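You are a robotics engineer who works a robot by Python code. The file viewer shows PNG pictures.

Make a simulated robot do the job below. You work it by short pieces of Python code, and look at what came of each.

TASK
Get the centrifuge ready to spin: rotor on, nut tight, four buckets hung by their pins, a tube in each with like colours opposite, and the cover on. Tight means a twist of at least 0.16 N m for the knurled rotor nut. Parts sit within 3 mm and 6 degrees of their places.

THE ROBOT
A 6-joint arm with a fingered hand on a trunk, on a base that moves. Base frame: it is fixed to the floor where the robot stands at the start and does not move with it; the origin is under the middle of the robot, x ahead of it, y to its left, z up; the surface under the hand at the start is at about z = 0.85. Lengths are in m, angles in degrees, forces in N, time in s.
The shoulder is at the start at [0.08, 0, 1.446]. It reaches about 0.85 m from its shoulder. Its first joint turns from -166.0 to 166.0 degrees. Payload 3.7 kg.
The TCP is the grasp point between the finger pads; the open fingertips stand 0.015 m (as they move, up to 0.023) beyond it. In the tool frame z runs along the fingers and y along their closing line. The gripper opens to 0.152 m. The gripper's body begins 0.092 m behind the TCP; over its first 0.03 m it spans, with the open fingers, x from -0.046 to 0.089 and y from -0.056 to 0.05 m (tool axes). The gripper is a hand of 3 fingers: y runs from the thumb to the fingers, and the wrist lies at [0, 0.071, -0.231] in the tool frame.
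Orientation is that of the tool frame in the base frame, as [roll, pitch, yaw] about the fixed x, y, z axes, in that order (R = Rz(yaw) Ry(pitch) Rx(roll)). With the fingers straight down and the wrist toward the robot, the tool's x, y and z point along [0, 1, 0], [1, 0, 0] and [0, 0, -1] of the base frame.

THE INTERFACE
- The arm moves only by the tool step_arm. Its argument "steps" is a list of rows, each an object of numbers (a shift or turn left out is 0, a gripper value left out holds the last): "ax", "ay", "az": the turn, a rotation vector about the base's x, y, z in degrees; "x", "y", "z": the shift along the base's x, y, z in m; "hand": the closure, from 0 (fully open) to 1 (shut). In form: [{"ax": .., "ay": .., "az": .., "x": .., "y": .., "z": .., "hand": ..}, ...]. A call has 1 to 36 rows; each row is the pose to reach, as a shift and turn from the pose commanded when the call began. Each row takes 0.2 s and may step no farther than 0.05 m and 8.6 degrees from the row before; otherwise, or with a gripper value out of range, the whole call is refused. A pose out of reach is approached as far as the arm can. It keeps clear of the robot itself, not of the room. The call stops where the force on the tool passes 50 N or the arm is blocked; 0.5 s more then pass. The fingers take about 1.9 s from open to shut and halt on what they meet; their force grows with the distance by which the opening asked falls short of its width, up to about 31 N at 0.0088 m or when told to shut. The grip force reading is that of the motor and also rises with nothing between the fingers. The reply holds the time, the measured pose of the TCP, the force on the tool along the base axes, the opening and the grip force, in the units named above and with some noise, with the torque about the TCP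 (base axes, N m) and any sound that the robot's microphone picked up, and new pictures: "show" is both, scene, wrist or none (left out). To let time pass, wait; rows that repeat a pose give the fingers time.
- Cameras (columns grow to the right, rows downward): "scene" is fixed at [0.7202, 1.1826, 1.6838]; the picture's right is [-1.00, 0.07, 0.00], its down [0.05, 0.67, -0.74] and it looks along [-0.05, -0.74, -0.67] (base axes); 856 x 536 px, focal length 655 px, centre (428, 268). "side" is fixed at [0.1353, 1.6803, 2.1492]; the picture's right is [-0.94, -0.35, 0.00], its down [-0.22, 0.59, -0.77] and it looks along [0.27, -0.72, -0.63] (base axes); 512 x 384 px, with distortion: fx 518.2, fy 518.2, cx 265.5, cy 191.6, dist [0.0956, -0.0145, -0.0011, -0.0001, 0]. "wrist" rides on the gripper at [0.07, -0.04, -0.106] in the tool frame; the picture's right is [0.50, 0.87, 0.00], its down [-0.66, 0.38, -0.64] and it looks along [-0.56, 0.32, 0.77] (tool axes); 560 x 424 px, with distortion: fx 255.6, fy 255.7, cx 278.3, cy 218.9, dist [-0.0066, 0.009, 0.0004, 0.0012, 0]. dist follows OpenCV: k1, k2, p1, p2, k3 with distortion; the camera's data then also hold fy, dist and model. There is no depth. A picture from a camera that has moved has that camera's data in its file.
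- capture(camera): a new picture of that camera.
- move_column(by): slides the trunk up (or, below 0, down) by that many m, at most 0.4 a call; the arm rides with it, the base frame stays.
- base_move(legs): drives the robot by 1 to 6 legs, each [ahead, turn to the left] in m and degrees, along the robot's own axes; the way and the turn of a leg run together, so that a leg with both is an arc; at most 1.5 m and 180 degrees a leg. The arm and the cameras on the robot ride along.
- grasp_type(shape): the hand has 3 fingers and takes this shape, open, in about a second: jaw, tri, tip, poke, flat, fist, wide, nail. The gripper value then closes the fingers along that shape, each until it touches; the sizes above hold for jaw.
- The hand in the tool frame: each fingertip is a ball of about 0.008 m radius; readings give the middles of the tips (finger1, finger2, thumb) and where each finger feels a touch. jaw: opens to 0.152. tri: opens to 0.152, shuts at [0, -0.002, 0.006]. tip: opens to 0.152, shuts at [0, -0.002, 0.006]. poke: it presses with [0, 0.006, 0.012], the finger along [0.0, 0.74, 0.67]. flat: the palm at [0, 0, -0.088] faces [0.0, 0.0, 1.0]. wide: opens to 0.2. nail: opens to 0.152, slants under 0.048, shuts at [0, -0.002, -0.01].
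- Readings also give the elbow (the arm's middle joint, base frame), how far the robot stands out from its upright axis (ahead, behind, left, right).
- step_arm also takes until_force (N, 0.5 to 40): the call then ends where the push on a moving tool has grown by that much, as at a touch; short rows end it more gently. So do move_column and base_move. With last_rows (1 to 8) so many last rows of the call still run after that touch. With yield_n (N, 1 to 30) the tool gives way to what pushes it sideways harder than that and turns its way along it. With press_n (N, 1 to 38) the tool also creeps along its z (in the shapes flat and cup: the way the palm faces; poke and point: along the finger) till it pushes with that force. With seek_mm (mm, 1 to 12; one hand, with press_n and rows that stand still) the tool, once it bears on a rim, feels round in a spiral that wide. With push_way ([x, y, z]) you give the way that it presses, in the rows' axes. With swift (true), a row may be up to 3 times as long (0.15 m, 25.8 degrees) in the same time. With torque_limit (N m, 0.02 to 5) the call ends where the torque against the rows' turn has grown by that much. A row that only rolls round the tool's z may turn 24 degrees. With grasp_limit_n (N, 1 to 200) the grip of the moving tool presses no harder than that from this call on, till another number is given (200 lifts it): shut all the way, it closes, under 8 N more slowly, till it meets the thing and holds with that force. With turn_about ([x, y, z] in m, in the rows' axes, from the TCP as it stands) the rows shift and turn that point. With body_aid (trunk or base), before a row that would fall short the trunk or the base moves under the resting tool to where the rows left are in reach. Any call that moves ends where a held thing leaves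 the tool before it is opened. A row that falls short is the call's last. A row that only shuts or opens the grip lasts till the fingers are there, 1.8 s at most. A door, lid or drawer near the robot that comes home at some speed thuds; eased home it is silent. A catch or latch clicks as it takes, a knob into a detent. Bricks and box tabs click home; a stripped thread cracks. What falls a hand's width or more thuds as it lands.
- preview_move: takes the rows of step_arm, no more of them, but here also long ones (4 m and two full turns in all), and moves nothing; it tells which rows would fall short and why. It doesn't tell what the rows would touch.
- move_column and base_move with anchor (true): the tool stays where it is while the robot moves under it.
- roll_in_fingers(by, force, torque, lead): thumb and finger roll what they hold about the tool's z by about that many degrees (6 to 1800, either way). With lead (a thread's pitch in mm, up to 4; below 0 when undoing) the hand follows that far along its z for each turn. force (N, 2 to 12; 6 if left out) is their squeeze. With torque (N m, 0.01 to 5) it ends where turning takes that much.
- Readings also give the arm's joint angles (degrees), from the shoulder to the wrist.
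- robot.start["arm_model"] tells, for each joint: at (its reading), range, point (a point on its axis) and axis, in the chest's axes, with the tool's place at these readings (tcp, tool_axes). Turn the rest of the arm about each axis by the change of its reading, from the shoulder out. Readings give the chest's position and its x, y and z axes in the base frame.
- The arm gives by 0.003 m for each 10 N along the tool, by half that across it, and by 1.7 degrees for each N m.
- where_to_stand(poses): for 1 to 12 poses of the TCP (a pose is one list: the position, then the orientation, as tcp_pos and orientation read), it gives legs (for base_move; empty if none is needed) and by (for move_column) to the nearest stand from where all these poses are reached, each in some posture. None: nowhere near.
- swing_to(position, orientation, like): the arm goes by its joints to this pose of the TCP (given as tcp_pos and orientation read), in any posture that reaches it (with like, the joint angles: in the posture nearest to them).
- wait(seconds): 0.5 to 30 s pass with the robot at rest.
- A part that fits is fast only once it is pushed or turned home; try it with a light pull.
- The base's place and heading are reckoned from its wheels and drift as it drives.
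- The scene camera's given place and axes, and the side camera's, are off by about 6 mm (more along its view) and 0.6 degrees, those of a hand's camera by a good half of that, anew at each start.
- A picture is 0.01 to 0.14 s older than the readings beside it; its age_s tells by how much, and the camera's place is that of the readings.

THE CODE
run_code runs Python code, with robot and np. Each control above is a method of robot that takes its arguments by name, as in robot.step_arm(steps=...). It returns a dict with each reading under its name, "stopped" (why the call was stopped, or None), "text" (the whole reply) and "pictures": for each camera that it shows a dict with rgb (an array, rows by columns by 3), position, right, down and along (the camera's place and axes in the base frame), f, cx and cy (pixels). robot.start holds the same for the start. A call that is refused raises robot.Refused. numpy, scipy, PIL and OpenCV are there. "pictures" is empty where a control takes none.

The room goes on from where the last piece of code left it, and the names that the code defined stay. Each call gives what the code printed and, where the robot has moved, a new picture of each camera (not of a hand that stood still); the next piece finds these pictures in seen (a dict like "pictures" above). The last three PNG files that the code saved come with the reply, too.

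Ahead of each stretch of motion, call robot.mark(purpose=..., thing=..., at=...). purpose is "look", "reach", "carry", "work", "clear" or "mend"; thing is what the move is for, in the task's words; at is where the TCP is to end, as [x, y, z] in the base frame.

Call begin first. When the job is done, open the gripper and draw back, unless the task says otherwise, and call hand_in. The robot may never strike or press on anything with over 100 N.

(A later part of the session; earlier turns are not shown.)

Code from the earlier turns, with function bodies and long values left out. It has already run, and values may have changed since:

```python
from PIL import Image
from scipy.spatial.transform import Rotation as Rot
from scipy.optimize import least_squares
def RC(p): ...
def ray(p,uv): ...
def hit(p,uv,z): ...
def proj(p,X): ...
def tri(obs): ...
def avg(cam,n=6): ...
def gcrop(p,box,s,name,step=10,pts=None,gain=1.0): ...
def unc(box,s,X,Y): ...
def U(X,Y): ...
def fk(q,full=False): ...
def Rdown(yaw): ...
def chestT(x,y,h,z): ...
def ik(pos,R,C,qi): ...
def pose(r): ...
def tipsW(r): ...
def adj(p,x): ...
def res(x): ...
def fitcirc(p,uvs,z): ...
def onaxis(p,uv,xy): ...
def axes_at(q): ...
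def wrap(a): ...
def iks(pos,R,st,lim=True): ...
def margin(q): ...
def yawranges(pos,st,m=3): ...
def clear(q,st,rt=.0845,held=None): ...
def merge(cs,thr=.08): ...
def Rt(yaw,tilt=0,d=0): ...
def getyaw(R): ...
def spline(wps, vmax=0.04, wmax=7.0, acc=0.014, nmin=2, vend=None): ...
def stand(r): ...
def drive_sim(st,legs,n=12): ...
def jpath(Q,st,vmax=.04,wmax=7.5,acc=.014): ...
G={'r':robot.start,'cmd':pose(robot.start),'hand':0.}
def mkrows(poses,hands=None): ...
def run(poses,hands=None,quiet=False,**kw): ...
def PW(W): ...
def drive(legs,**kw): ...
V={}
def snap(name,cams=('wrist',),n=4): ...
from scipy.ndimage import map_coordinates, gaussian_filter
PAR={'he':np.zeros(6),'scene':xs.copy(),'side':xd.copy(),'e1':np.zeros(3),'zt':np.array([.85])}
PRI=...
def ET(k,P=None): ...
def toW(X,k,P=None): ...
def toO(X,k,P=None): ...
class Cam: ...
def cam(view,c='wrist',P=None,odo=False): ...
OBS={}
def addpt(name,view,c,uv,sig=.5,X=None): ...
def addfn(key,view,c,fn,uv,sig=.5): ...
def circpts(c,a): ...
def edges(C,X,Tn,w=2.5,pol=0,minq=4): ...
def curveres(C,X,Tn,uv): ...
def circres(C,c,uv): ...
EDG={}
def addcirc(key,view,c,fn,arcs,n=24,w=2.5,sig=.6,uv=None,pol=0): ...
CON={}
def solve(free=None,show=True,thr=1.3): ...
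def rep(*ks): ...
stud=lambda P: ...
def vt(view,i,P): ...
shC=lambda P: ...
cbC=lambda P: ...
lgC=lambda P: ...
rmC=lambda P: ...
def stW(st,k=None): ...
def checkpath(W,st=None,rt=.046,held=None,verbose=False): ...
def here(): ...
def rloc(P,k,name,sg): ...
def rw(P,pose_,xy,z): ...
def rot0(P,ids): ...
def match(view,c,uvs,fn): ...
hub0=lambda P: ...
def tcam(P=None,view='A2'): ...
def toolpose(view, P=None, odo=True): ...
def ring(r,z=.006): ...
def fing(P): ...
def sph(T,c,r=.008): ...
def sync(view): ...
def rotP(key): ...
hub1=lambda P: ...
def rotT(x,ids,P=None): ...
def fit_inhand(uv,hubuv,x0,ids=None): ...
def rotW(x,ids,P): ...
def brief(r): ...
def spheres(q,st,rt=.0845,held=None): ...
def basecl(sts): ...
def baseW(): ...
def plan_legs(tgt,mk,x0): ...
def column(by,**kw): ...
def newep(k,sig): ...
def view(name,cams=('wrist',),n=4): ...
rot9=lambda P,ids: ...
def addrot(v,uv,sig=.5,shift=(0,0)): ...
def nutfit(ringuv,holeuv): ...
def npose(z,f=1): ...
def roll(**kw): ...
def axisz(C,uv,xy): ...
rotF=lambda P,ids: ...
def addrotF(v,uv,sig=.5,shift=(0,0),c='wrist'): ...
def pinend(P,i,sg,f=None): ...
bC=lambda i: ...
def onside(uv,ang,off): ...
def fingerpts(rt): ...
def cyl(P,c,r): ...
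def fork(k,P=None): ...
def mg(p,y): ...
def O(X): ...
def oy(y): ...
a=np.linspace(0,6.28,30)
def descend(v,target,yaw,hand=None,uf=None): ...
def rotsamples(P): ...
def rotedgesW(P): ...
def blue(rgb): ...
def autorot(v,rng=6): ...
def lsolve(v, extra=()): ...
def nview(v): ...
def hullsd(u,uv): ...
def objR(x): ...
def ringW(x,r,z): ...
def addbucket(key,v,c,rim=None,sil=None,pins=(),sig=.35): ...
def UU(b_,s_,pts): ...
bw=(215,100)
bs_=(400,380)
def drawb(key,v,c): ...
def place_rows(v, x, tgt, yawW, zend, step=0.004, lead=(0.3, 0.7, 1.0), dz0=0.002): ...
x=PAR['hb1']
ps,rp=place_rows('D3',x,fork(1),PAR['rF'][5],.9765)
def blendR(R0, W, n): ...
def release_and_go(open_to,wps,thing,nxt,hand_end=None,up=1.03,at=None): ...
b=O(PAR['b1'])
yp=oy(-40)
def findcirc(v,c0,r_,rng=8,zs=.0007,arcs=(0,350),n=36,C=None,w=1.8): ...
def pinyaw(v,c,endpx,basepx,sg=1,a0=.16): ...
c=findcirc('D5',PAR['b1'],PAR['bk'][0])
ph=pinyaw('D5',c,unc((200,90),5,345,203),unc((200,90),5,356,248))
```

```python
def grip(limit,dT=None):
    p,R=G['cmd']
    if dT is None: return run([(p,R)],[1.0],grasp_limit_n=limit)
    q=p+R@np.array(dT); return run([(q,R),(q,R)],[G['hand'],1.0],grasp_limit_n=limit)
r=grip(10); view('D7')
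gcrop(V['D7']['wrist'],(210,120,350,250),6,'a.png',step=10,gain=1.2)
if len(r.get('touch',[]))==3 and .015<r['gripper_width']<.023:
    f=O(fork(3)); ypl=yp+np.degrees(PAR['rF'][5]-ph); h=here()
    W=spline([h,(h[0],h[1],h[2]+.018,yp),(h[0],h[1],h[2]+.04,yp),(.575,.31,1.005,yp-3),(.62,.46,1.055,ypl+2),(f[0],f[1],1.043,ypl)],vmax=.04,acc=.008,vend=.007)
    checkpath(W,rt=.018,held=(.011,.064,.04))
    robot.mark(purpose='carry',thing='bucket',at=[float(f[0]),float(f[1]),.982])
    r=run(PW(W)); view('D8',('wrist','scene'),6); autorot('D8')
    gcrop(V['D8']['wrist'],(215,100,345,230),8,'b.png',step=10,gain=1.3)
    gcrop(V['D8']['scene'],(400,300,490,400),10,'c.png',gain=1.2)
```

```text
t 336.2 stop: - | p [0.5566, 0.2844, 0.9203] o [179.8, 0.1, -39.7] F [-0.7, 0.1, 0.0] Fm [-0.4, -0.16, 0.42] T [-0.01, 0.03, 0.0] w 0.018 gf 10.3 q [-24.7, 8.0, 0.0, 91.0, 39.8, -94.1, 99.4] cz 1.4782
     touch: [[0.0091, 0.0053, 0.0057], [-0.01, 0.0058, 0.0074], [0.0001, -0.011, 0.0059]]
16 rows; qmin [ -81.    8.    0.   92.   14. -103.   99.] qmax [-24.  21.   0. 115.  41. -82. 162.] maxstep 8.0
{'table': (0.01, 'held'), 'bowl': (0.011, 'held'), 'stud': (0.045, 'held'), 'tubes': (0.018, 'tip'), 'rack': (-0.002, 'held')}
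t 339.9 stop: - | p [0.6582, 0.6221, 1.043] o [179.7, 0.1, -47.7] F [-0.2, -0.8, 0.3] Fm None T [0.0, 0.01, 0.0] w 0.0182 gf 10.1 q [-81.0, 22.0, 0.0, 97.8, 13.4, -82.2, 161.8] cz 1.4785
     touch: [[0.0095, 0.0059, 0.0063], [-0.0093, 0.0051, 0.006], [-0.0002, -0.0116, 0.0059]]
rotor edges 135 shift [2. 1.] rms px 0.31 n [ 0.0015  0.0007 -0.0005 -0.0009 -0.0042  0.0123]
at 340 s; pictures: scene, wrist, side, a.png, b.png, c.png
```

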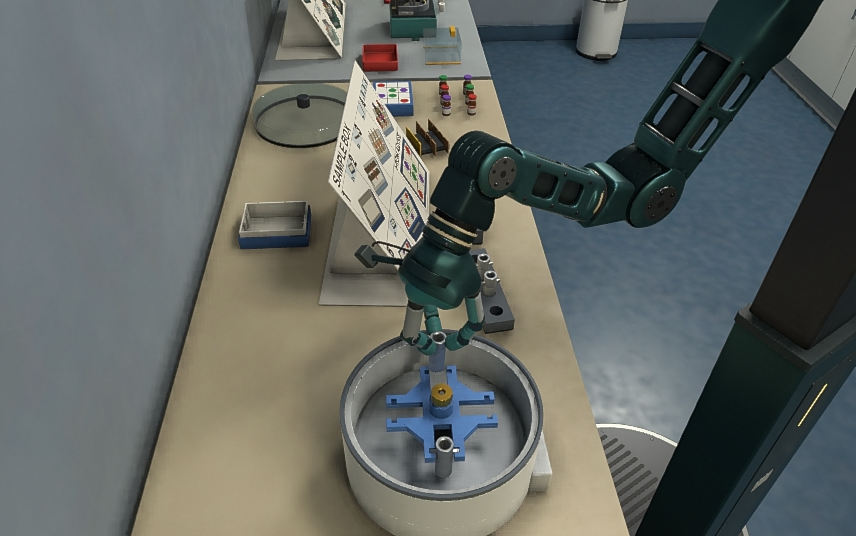

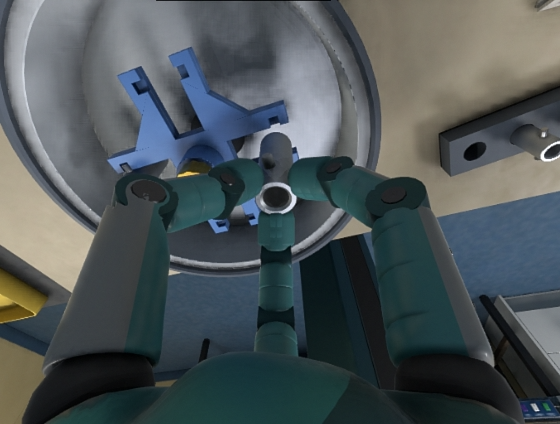

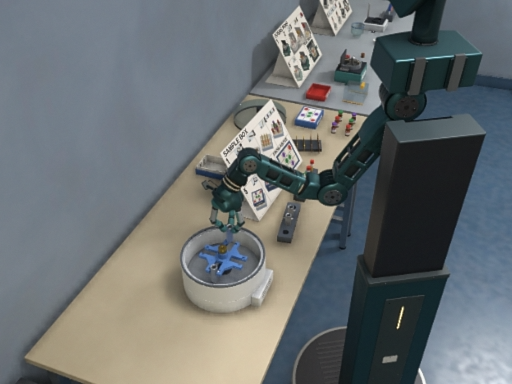

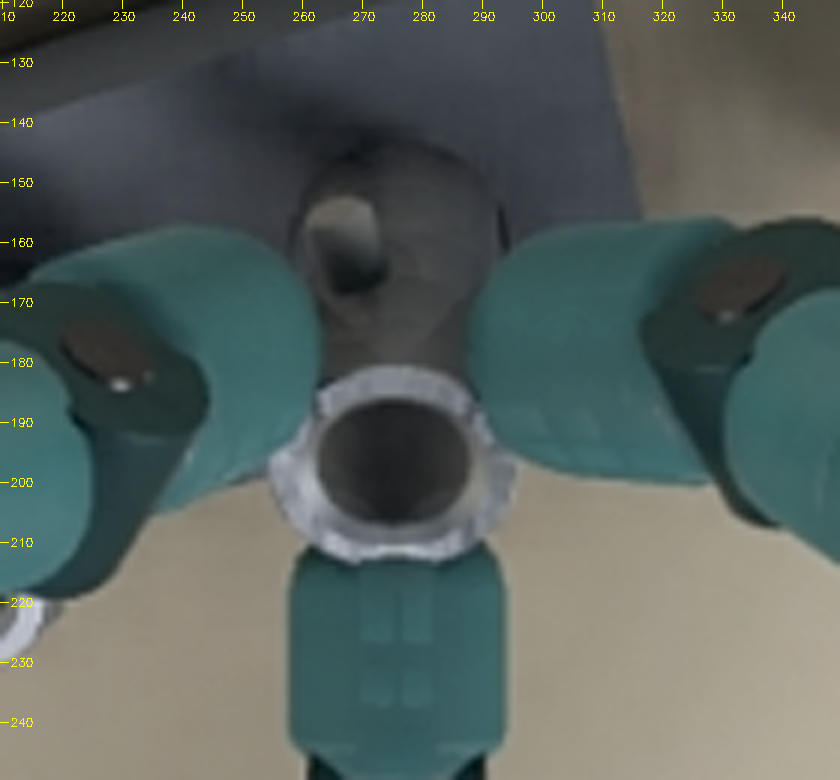

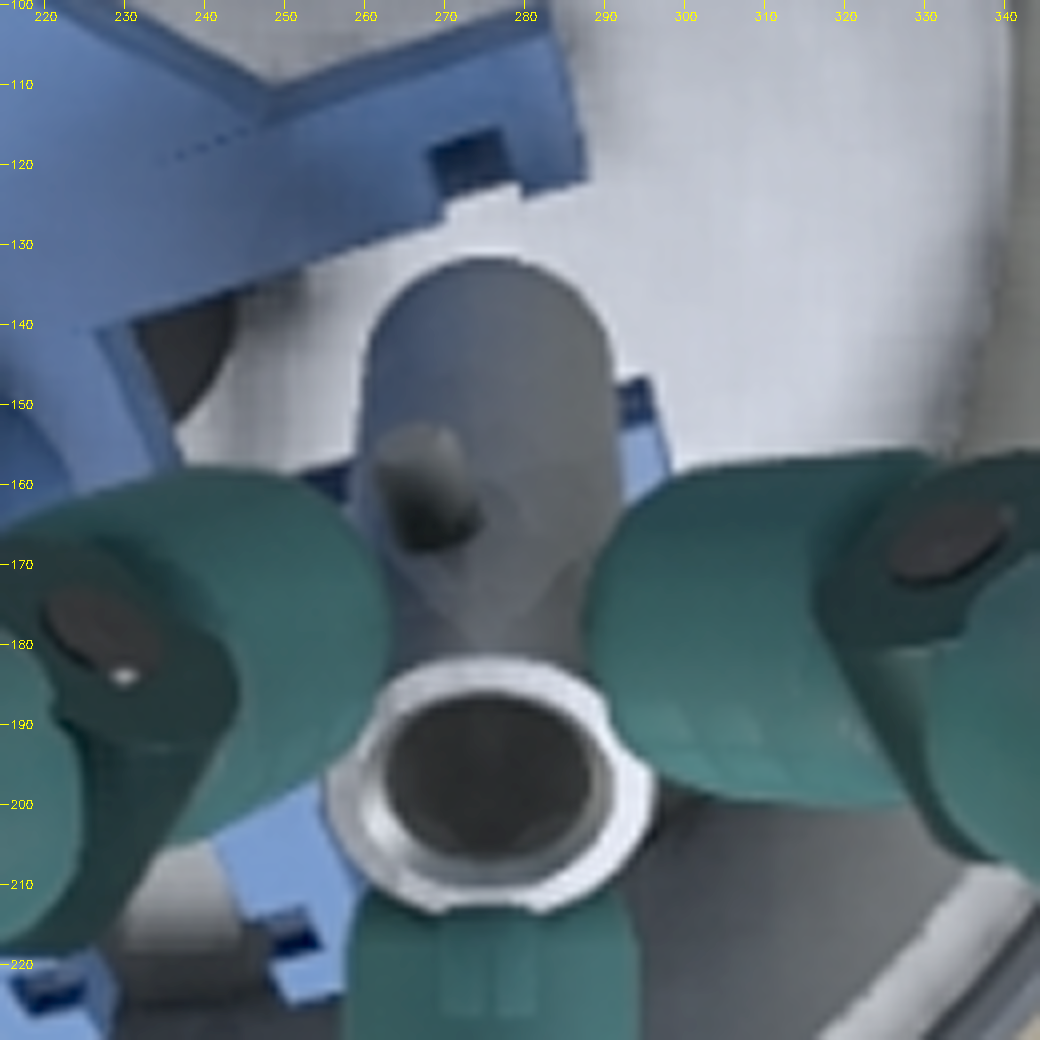

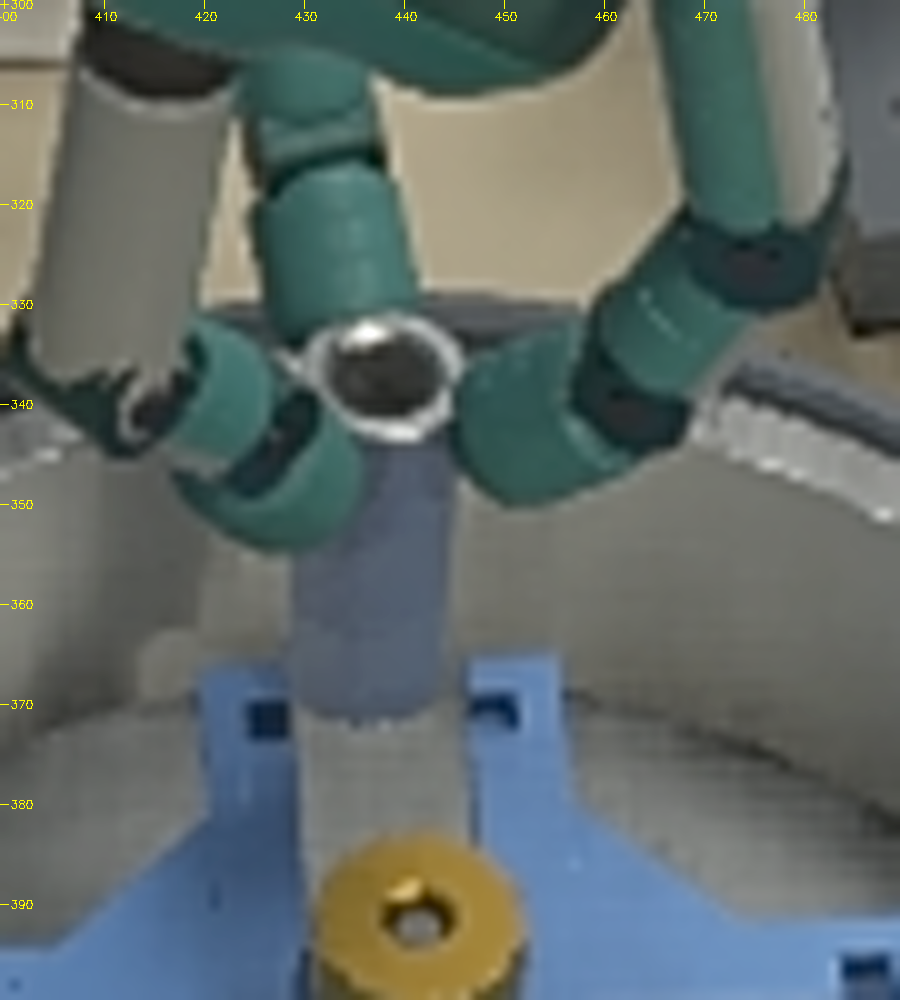

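```python
for k in [k for k in OBS if k[1] in('C11','D3') and k[0] in('rot','rotE','hb1')]: OBS.pop(k)
CON.pop('rF'); PRI['rF']=(PAR['rF'].copy(),np.array([.0003,.0003,.0002,.002,.002,.03]))
def scenerot(v):
    C=cam(v,'scene'); m=blue(C.rgb).astype(float); X,Tn=rotedgesW(PAR); N=np.cross([0,0,1.],Tn)
    S=lambda q:map_coordinates(m,[q[:,1],q[:,0]],order=1)
    ok=np.where((S(C.proj(X+N*.003))>.9)&(S(C.proj(X-N*.003))<.1))[0]; uv,keep=edges(C,X[ok],Tn[ok],1.5,0,3); idx=ok[keep]
    def fn(C,P):
        X,Tn=rotedgesW(P); return curveres(C,X[idx],Tn[idx],uv)/.8
    OBS[('rotE',v,'scene')]=(v,'scene',fn); EDG[('rotE',v,'scene')]=uv
def fitrot(v):
    autorot(v); scenerot(v); lsolve(v,['rF']); print('rotor',PAR['rF'][:3],'yaw',np.degrees(PAR['rF'][5]),'n',PAR['n_'+v],'scene edges',len(EDG[('rotE',v,'scene')]))
fitrot('D8')
PRI['bL']=(np.array([.0605]),np.array([.0005]))
p,R=toolpose('D8',odo=False); PAR['hb2']=np.r_[p+R@[0,0,.003],0,0,0.]; bs_=(400,300)
addbucket('hb2','D8','wrist',UU(bw,8,[(490,656),(410,676),(565,672),(327,795),(657,795),(345,862),(640,855),(390,897),(590,897)]),UU(bw,8,[(490,256),(435,270),(548,272),(385,315),(595,320),(366,370),(612,370),(358,440),(619,440)]),[(1,1,unc(bw,8,420,449)),(1,0,unc(bw,8,436,518))])
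addbucket('hb2','D8','scene',UU(bs_,10,[(385,311),(440,327),(463,368),(395,441),(330,330),(300,372)]),UU(bs_,10,[(365,727),(320,712),(420,708),(291,650),(444,650),(452,520),(292,590)]),sig=.4)
s=lsolve('D8',['hb2','bL','rF']); x=PAR['hb2']; p,R=toolpose('D8',odo=False)
print('cost',s.cost,'top',x[:3],'tilt,yaw',np.degrees(x[3:]),'L',PAR['bL'],'top in tool',R.T@(x[:3]-p),'fork',fork(3),np.degrees(PAR['rF'][5]))
gcrop(V['D8']['wrist'],(90,20,350,240),4,'b.png',gain=1.2,step=20,pts=np.vstack([drawb('hb2','D8','wrist'),EDG[('rotE','D8','wrist')]]))
gcrop(V['D8']['scene'],(375,320,510,470),6,'c.png',gain=1.2,pts=np.vstack([drawb('hb2','D8','scene'),EDG[('rotE','D8','scene')]]))
```

```text
rotor edges 136 shift [0. 0.] rms px 0.31 n [ 0.0015  0.0008 -0.0005 -0.001  -0.0045  0.0123]
rotor [0.6563 0.6705 0.9662] yaw -1.4285378376027755 n [ 0.0007  0.0007 -0.0003 -0.0004  0.0001  0.0008] scene edges 109
cost 40.655972091954894 top [0.6565 0.611  1.0401] tilt,yaw [-0.1947 -1.1244 -2.498 ] L [0.06] top in tool [ 0.     -0.      0.0014] fork [0.6547 0.6085 0.9662] -1.4434763707185287
at 340 s; pictures: b.png, c.png
```

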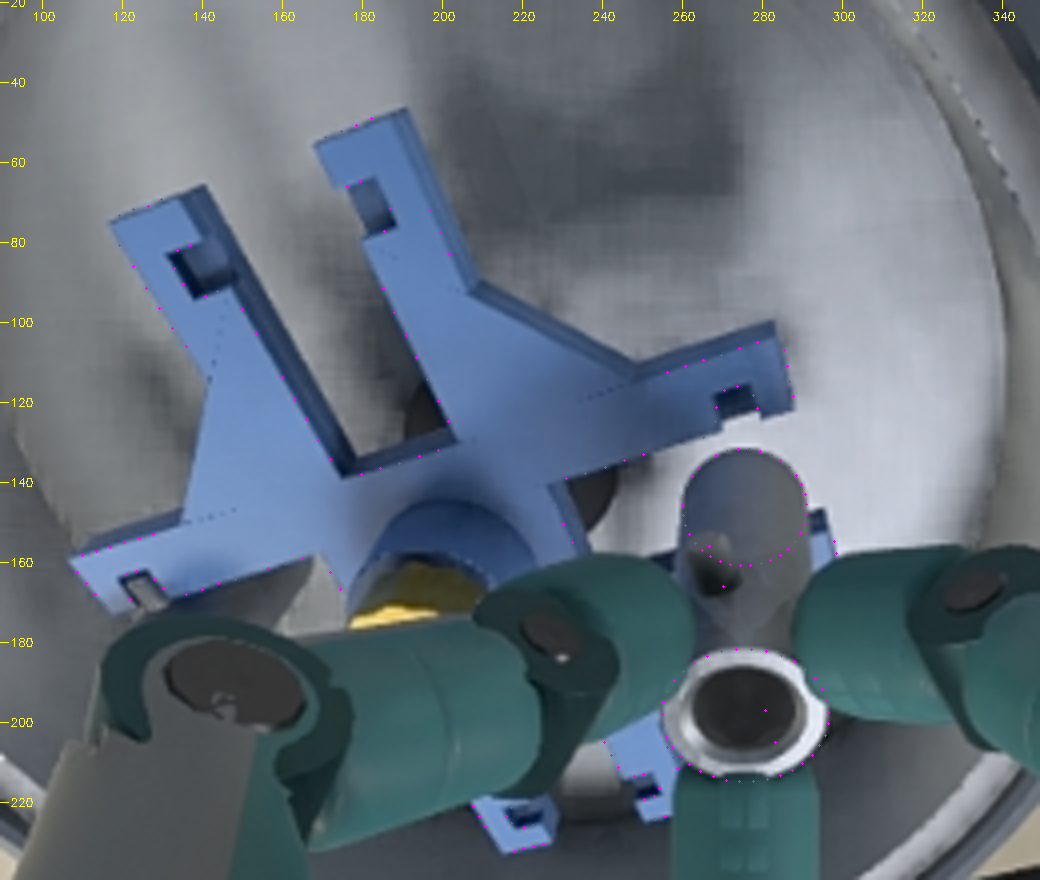

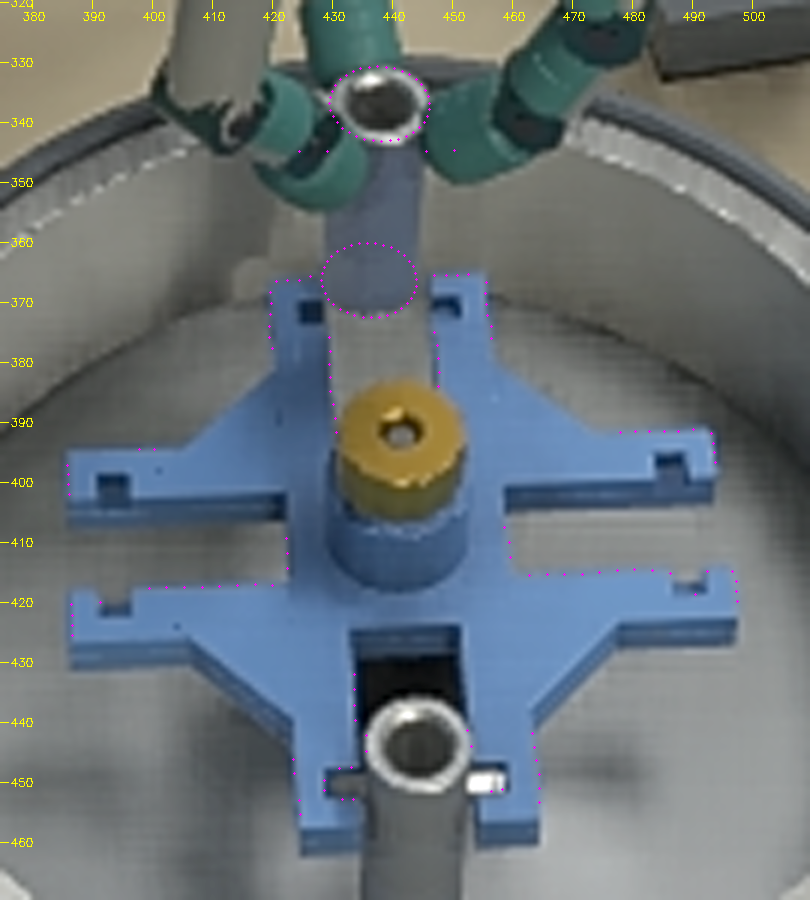

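```python
ps,rp=place_rows('D8',x,fork(3),PAR['rF'][5],.9765); print('seat TCP',rp(.9794)[0])
r=run(ps,until_force=2); view('D9',('wrist','scene'),6)
gcrop(V['D9']['wrist'],(215,100,345,230),8,'b.png',step=10,gain=1.3)
gcrop(V['D9']['scene'],(400,330,490,420),10,'c.png',gain=1.2)
```

```text
seat TCP [0.6559 0.6214 0.9808]
t 344.2 stop: stopped in row 18: the force on the tool changed by as much as was ask | p [0.6549, 0.6209, 0.9821] o [179.2, 1.1, -47.0] F [0.2, 0.2, 1.1] Fm None T [-0.01, 0.03, 0.01] w 0.0182 gf 8.1 q [-80.2, 19.3, 0.0, 88.6, 15.6, -71.8, 157.8] cz 1.4784
     touch: [[0.0091, 0.0054, 0.006], [-0.0098, 0.0062, 0.0077], [0.0001, -0.0116, 0.0064]]
at 344 s; pictures: scene, wrist, side, b.png, c.png
```

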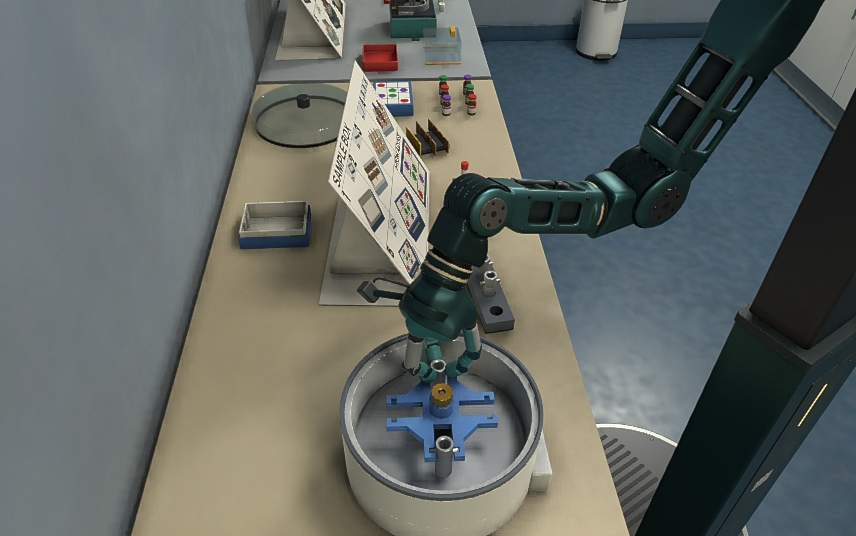

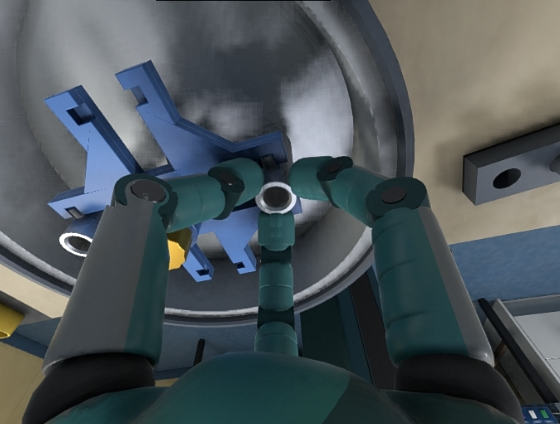

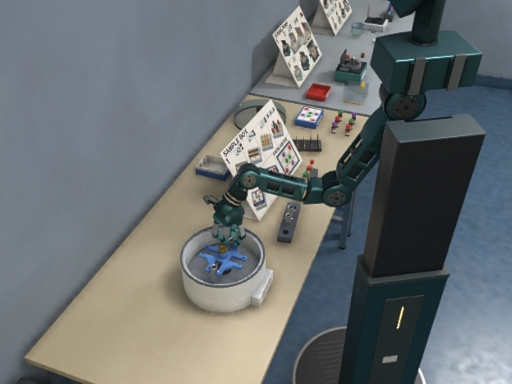

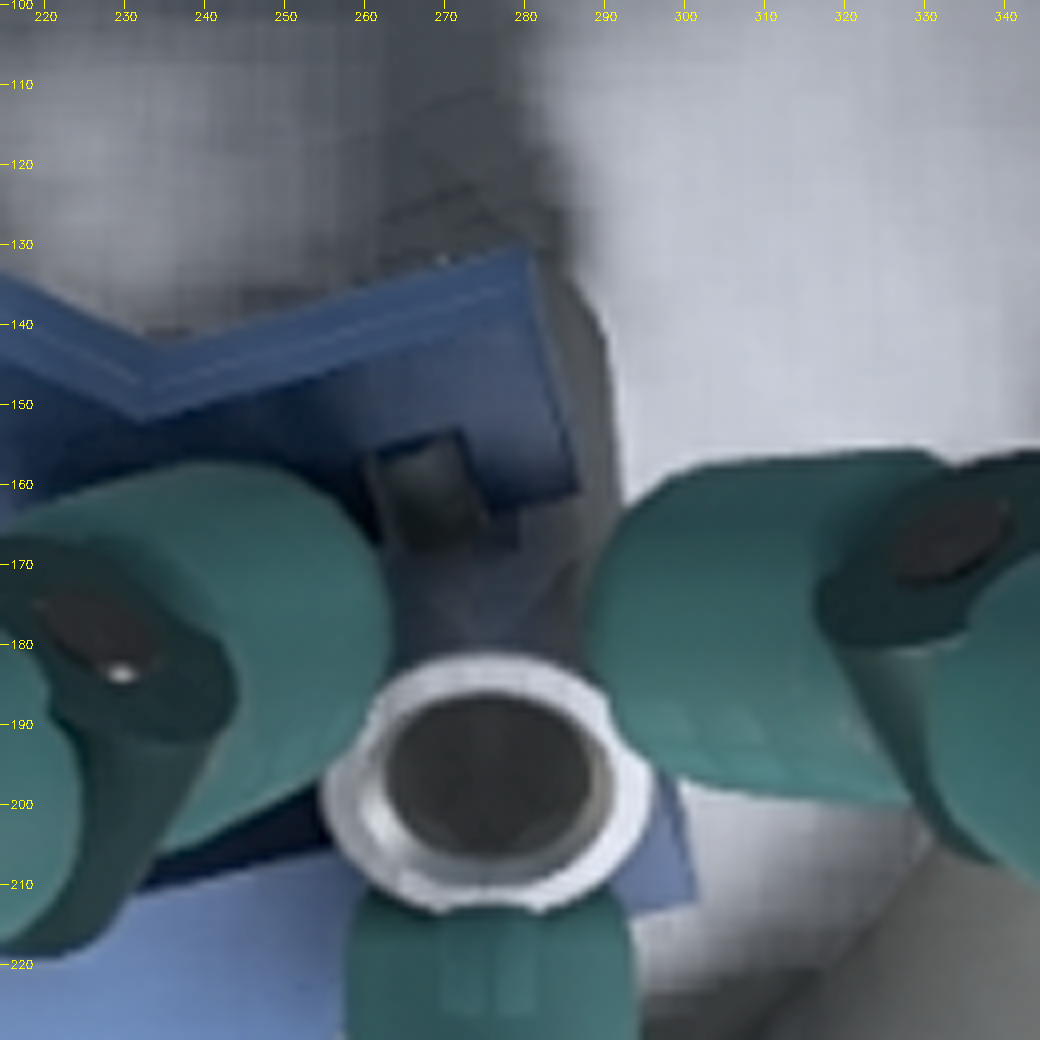

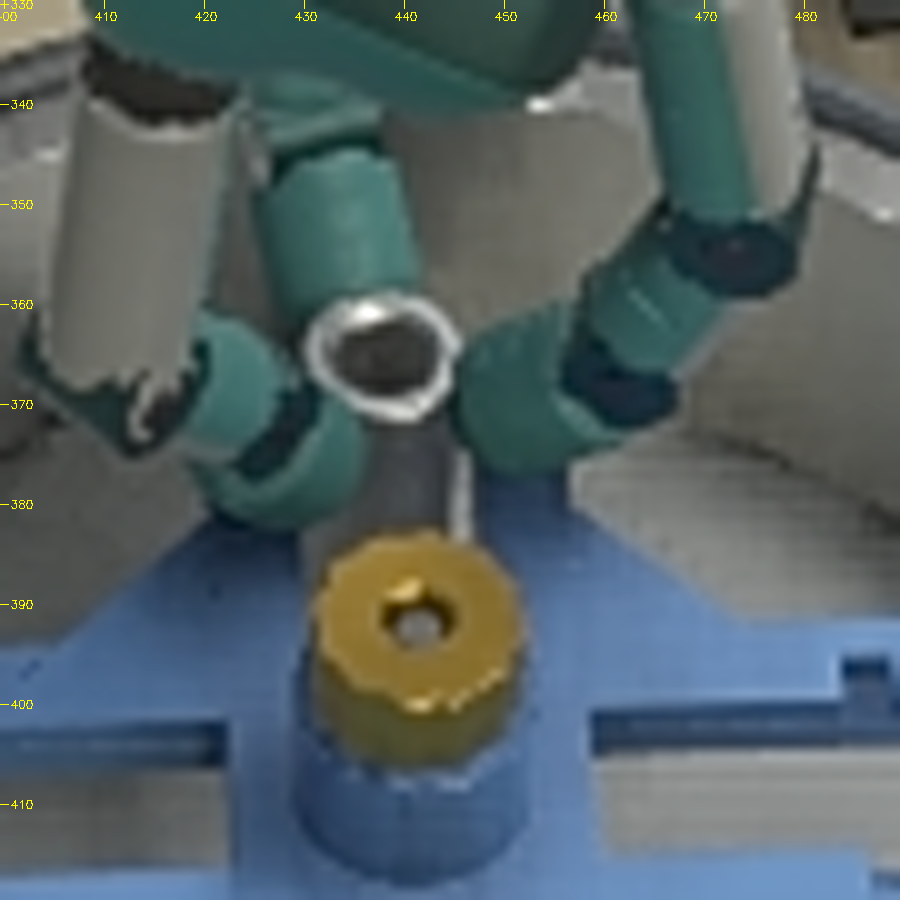

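```python
view('E0',('wrist','scene','side'),3)
Image.fromarray(cam('E0','scene').rgb.astype(np.uint8)).save('a.png')
gcrop(cam('E0').rgb.astype(np.uint8),(0,0,560,424),2,'b.png',step=40)
```

```text
at 344 s; pictures: a.png, b.png
```

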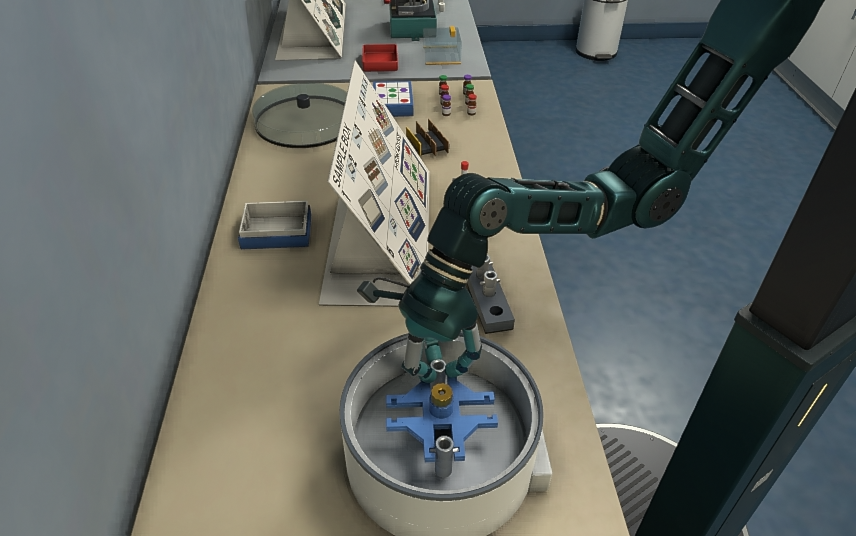

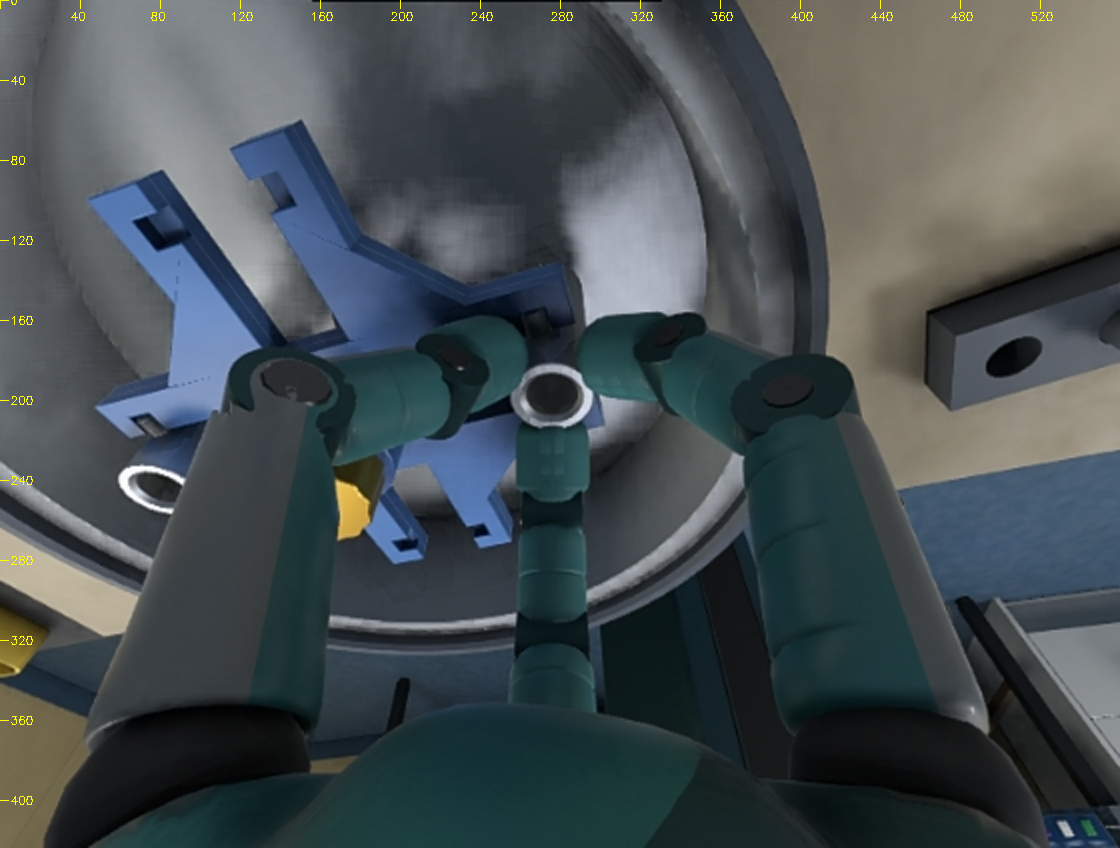

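```python
b=O(PAR['b2']); yp=oy(-67); print(b,yp,here())
print(yawranges(b+[0,0,.003],stand(G['r'])), yawranges(O(fork(0))+[0,0,.016],stand(G['r'])))
r=release_and_go(.795,[(0.645,0.60,1.035,-50),(0.58,0.45,1.03,-60),(b[0]+.004,b[1]+.02,.975,yp),(b[0],b[1],b[2]+.033,yp)],'bucket','bucket',.78,at=b)
view('E1',('wrist','scene'),5)
c=findcirc('E1',PAR['b2'],PAR['bk'][0])
gcrop(cam('E1').rgb.astype(np.uint8),(215,80,345,210),8,'a.png',pts=cam('E1').proj(circpts([*c,PAR['bk'][0]],a)))
gcrop(cam('E1','scene').rgb.astype(np.uint8),(370,340,520,490),6,'b.png')
```

```text
[0.5496 0.331  0.9173] -66.55620810055517 [np.float64(0.6549), np.float64(0.6209), np.float64(0.9821), np.float64(-46.99999999999999)]
[[-180, -120], [-95, -5], [150, 175]] [[-140, -75], [-50, 15]]
15 rows; qmin [-81.  -2.   0.  91.  13. -90. 132.] qmax [-33.  19.   0. 122.  30. -72. 162.] maxstep 7.0
{'bowl': (0.02, 'tip'), 'stud': (0.031, 'tip')}
t 349.1 stop: - | p [0.5507, 0.3298, 0.9505] o [179.8, -0.2, -66.3] F [-0.3, -0.3, -0.6] Fm None T [-0.01, 0.04, -0.01] w 0.0317 gf 0.0 q [-33.3, -1.4, 0.0, 108.9, 29.9, -80.6, 132.2] cz 1.4785
circle [0.5464 0.3176 0.917 ] moved [ 0.0003 -0.0013 -0.0004] n 36 rms 0.5
at 349 s; pictures: scene, wrist, side, a.png, b.png
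```

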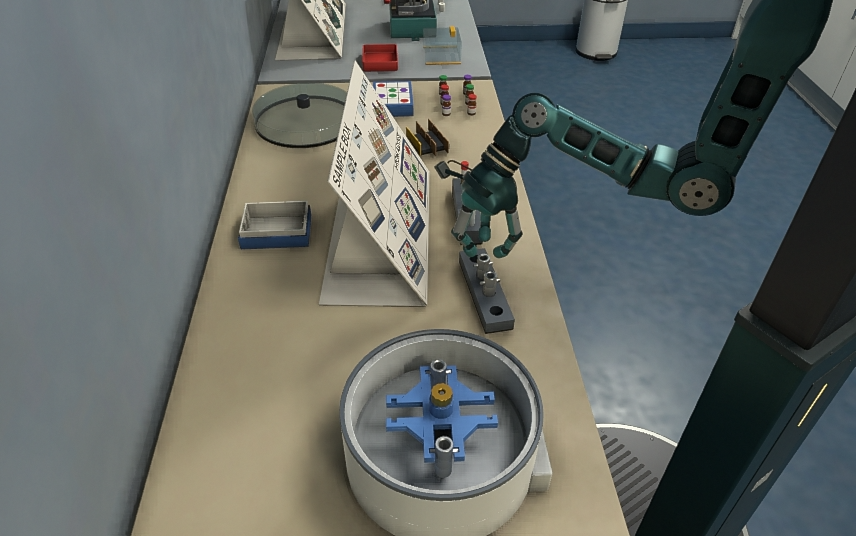

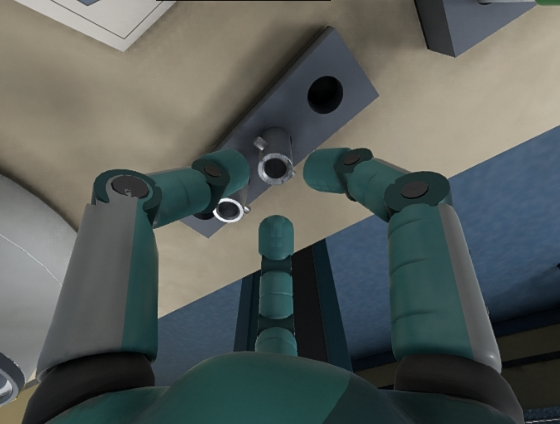

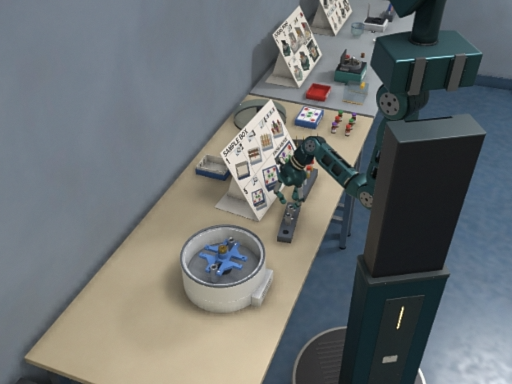

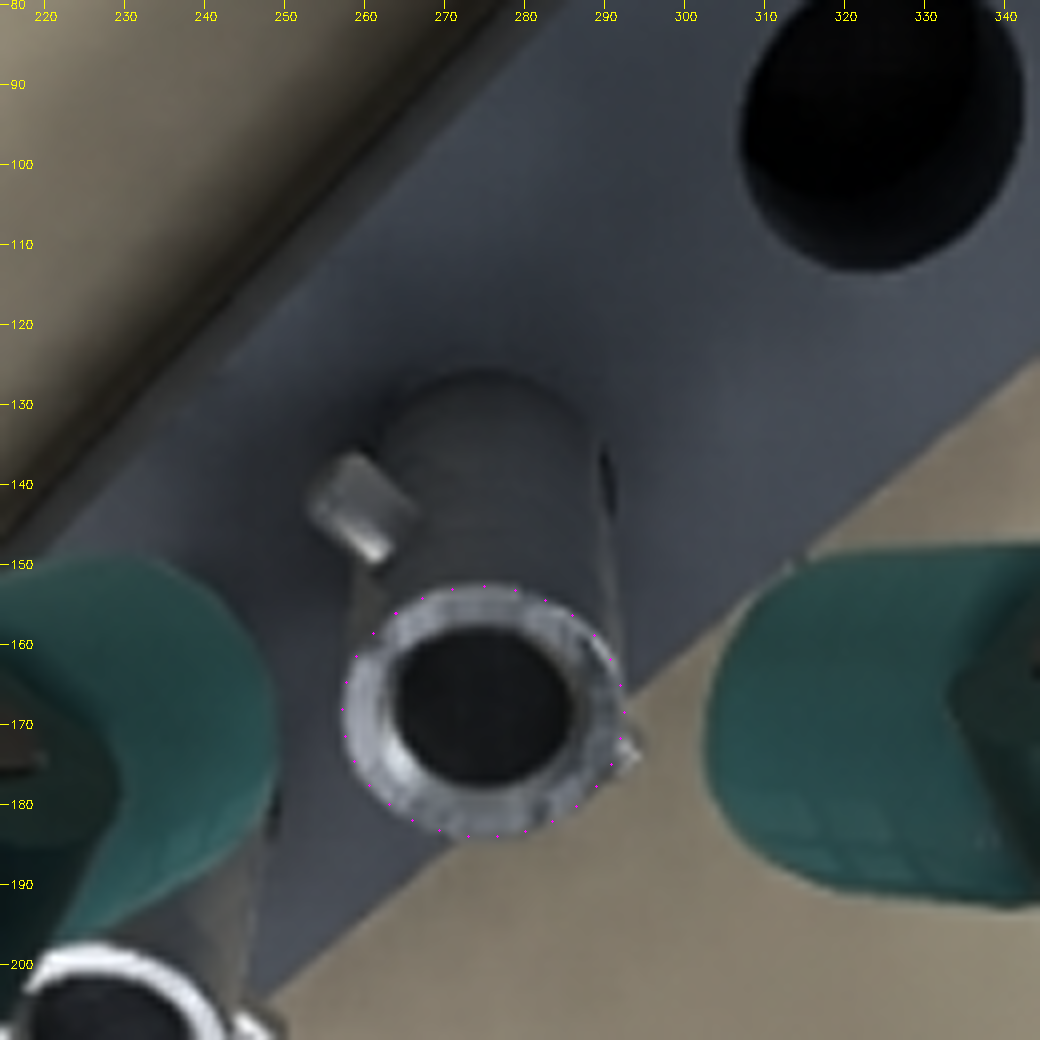

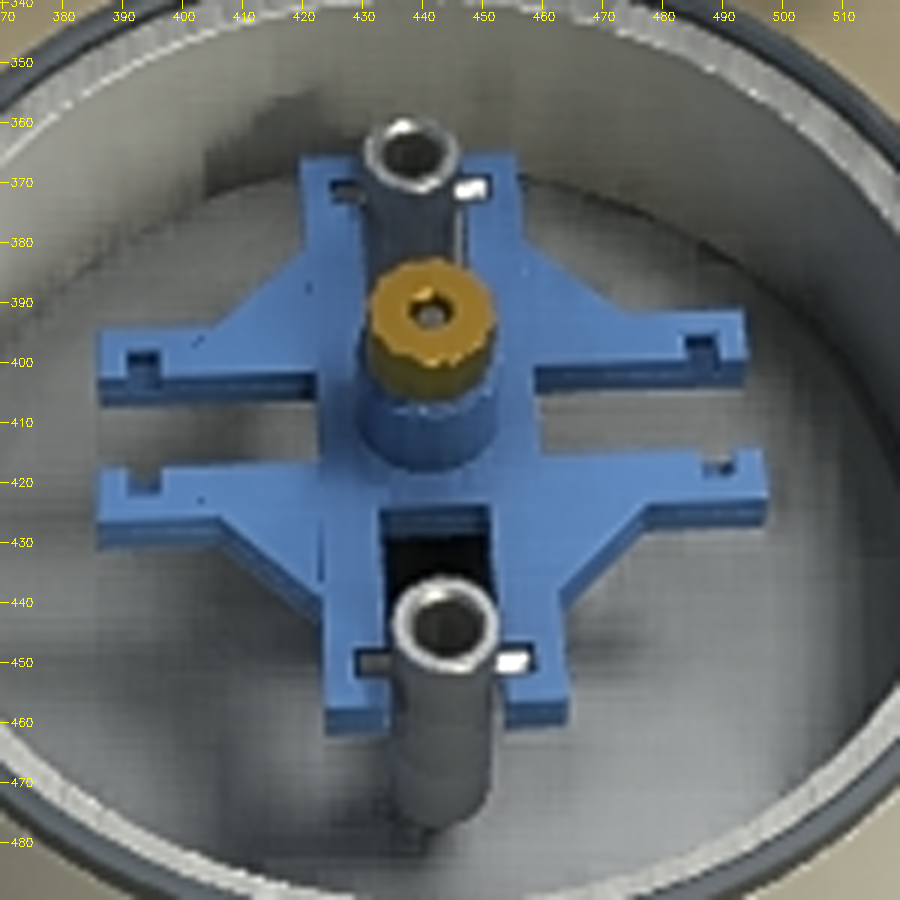

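```python
py=pinyaw('E1',c,np.array([256.0,139.7]),np.array([263.7,146.7]))
PAR['b2']=c.copy(); c2=c.copy()
r=descend('E1',O(c)+[0,0,.0028],oy(-67))
view('E2',('wrist',),4)
cc=findcirc('E2',c,PAR['bk'][0],rng=5)
p,R=toolpose('E2'); print('in tool',R.T@(O(cc)-p))
gcrop(cam('E2').rgb.astype(np.uint8),(215,130,345,260),8,'a.png',pts=cam('E2').proj(circpts([*cc,PAR['bk'][0]],a)))
```

```text
pin yaw 7.557832705715071 [ 0.0836 -0.0185 -0.4443 -0.2971]
t 350.4 stop: - | p [0.5514, 0.3308, 0.9176] o [179.8, 0.0, -66.9] F [-0.5, -0.4, 0.0] Fm None T [0.03, 0.0, 0.01] w 0.0317 gf 0.0 q [-33.7, -2.0, 0.0, 102.9, 30.2, -74.6, 129.6] cz 1.4785
circle [0.5475 0.3179 0.918 ] moved [0.0011 0.0003 0.0011] n 34 rms 0.4
in tool [0.0012 0.0003 0.0015]
at 350 s; pictures: scene, wrist, side, a.png
```

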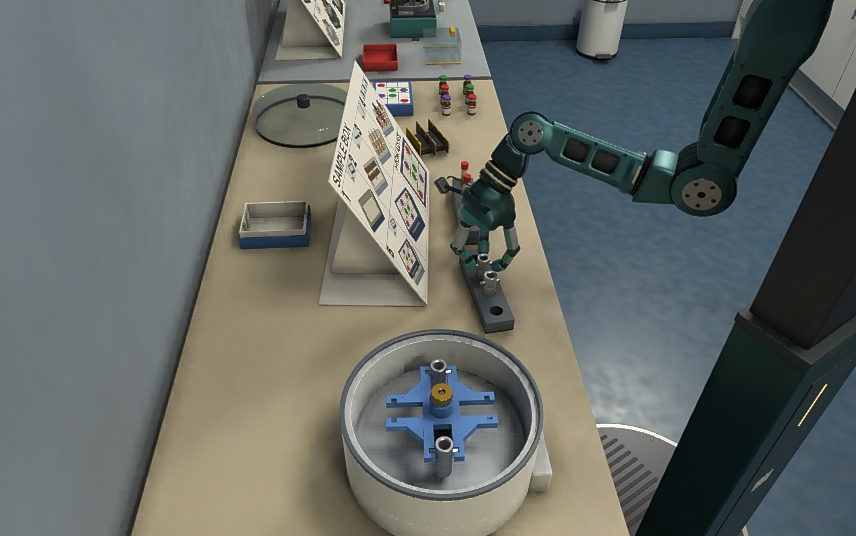

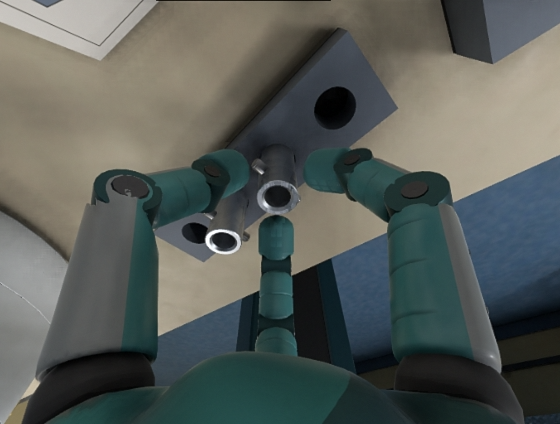

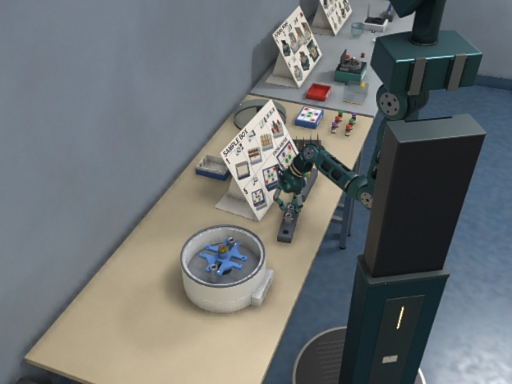

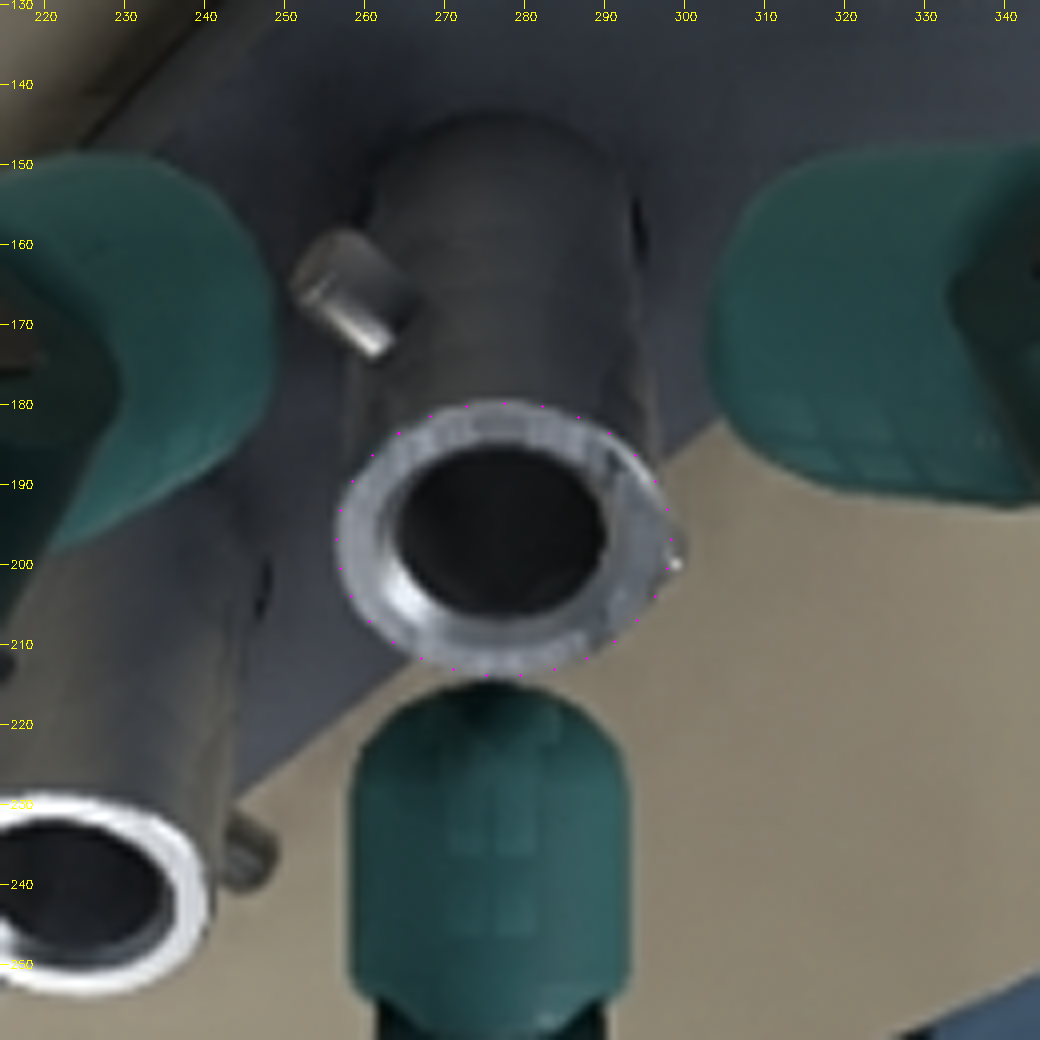

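```python
r=grip(10); print(r['fingertips'],r['touch'])
view('E3',('wrist',),4)
cc=findcirc('E3',c,PAR['bk'][0],rng=5)
p,R=toolpose('E3'); print('in tool',R.T@(O(cc)-p))
gcrop(cam('E3').rgb.astype(np.uint8),(215,130,345,260),8,'a.png',pts=cam('E3').proj(circpts([*cc,PAR['bk'][0]],a)))
```

```text
t 351.5 stop: - | p [0.5515, 0.3307, 0.9178] o [179.9, 0.0, -66.9] F [0.5, 0.0, -0.1] Fm [0.11, -0.23, 0.36] T [0.0, -0.05, 0.01] w 0.0149 gf 10.3 q [-33.7, -2.1, 0.0, 103.0, 30.2, -74.6, 129.6] cz 1.4784
     touch: [[0.0096, 0.0063, 0.0065], [-0.0094, 0.0046, 0.0068], [-0.0001, -0.0094, 0.006]]
[[0.0147, 0.0089, 0.0063], [-0.0136, 0.0074, 0.0056], [0.0002, -0.0158, 0.0057]] [[0.0096, 0.0063, 0.0065], [-0.0094, 0.0046, 0.0068], [-0.0001, -0.0094, 0.006]]
circle [0.5464 0.3186 0.9169] moved [-0.0001  0.001  -0.0001] n 34 rms 0.44
in tool [-0.0001  0.0011  0.0027]
at 352 s; pictures: scene, wrist, side, a.png
```

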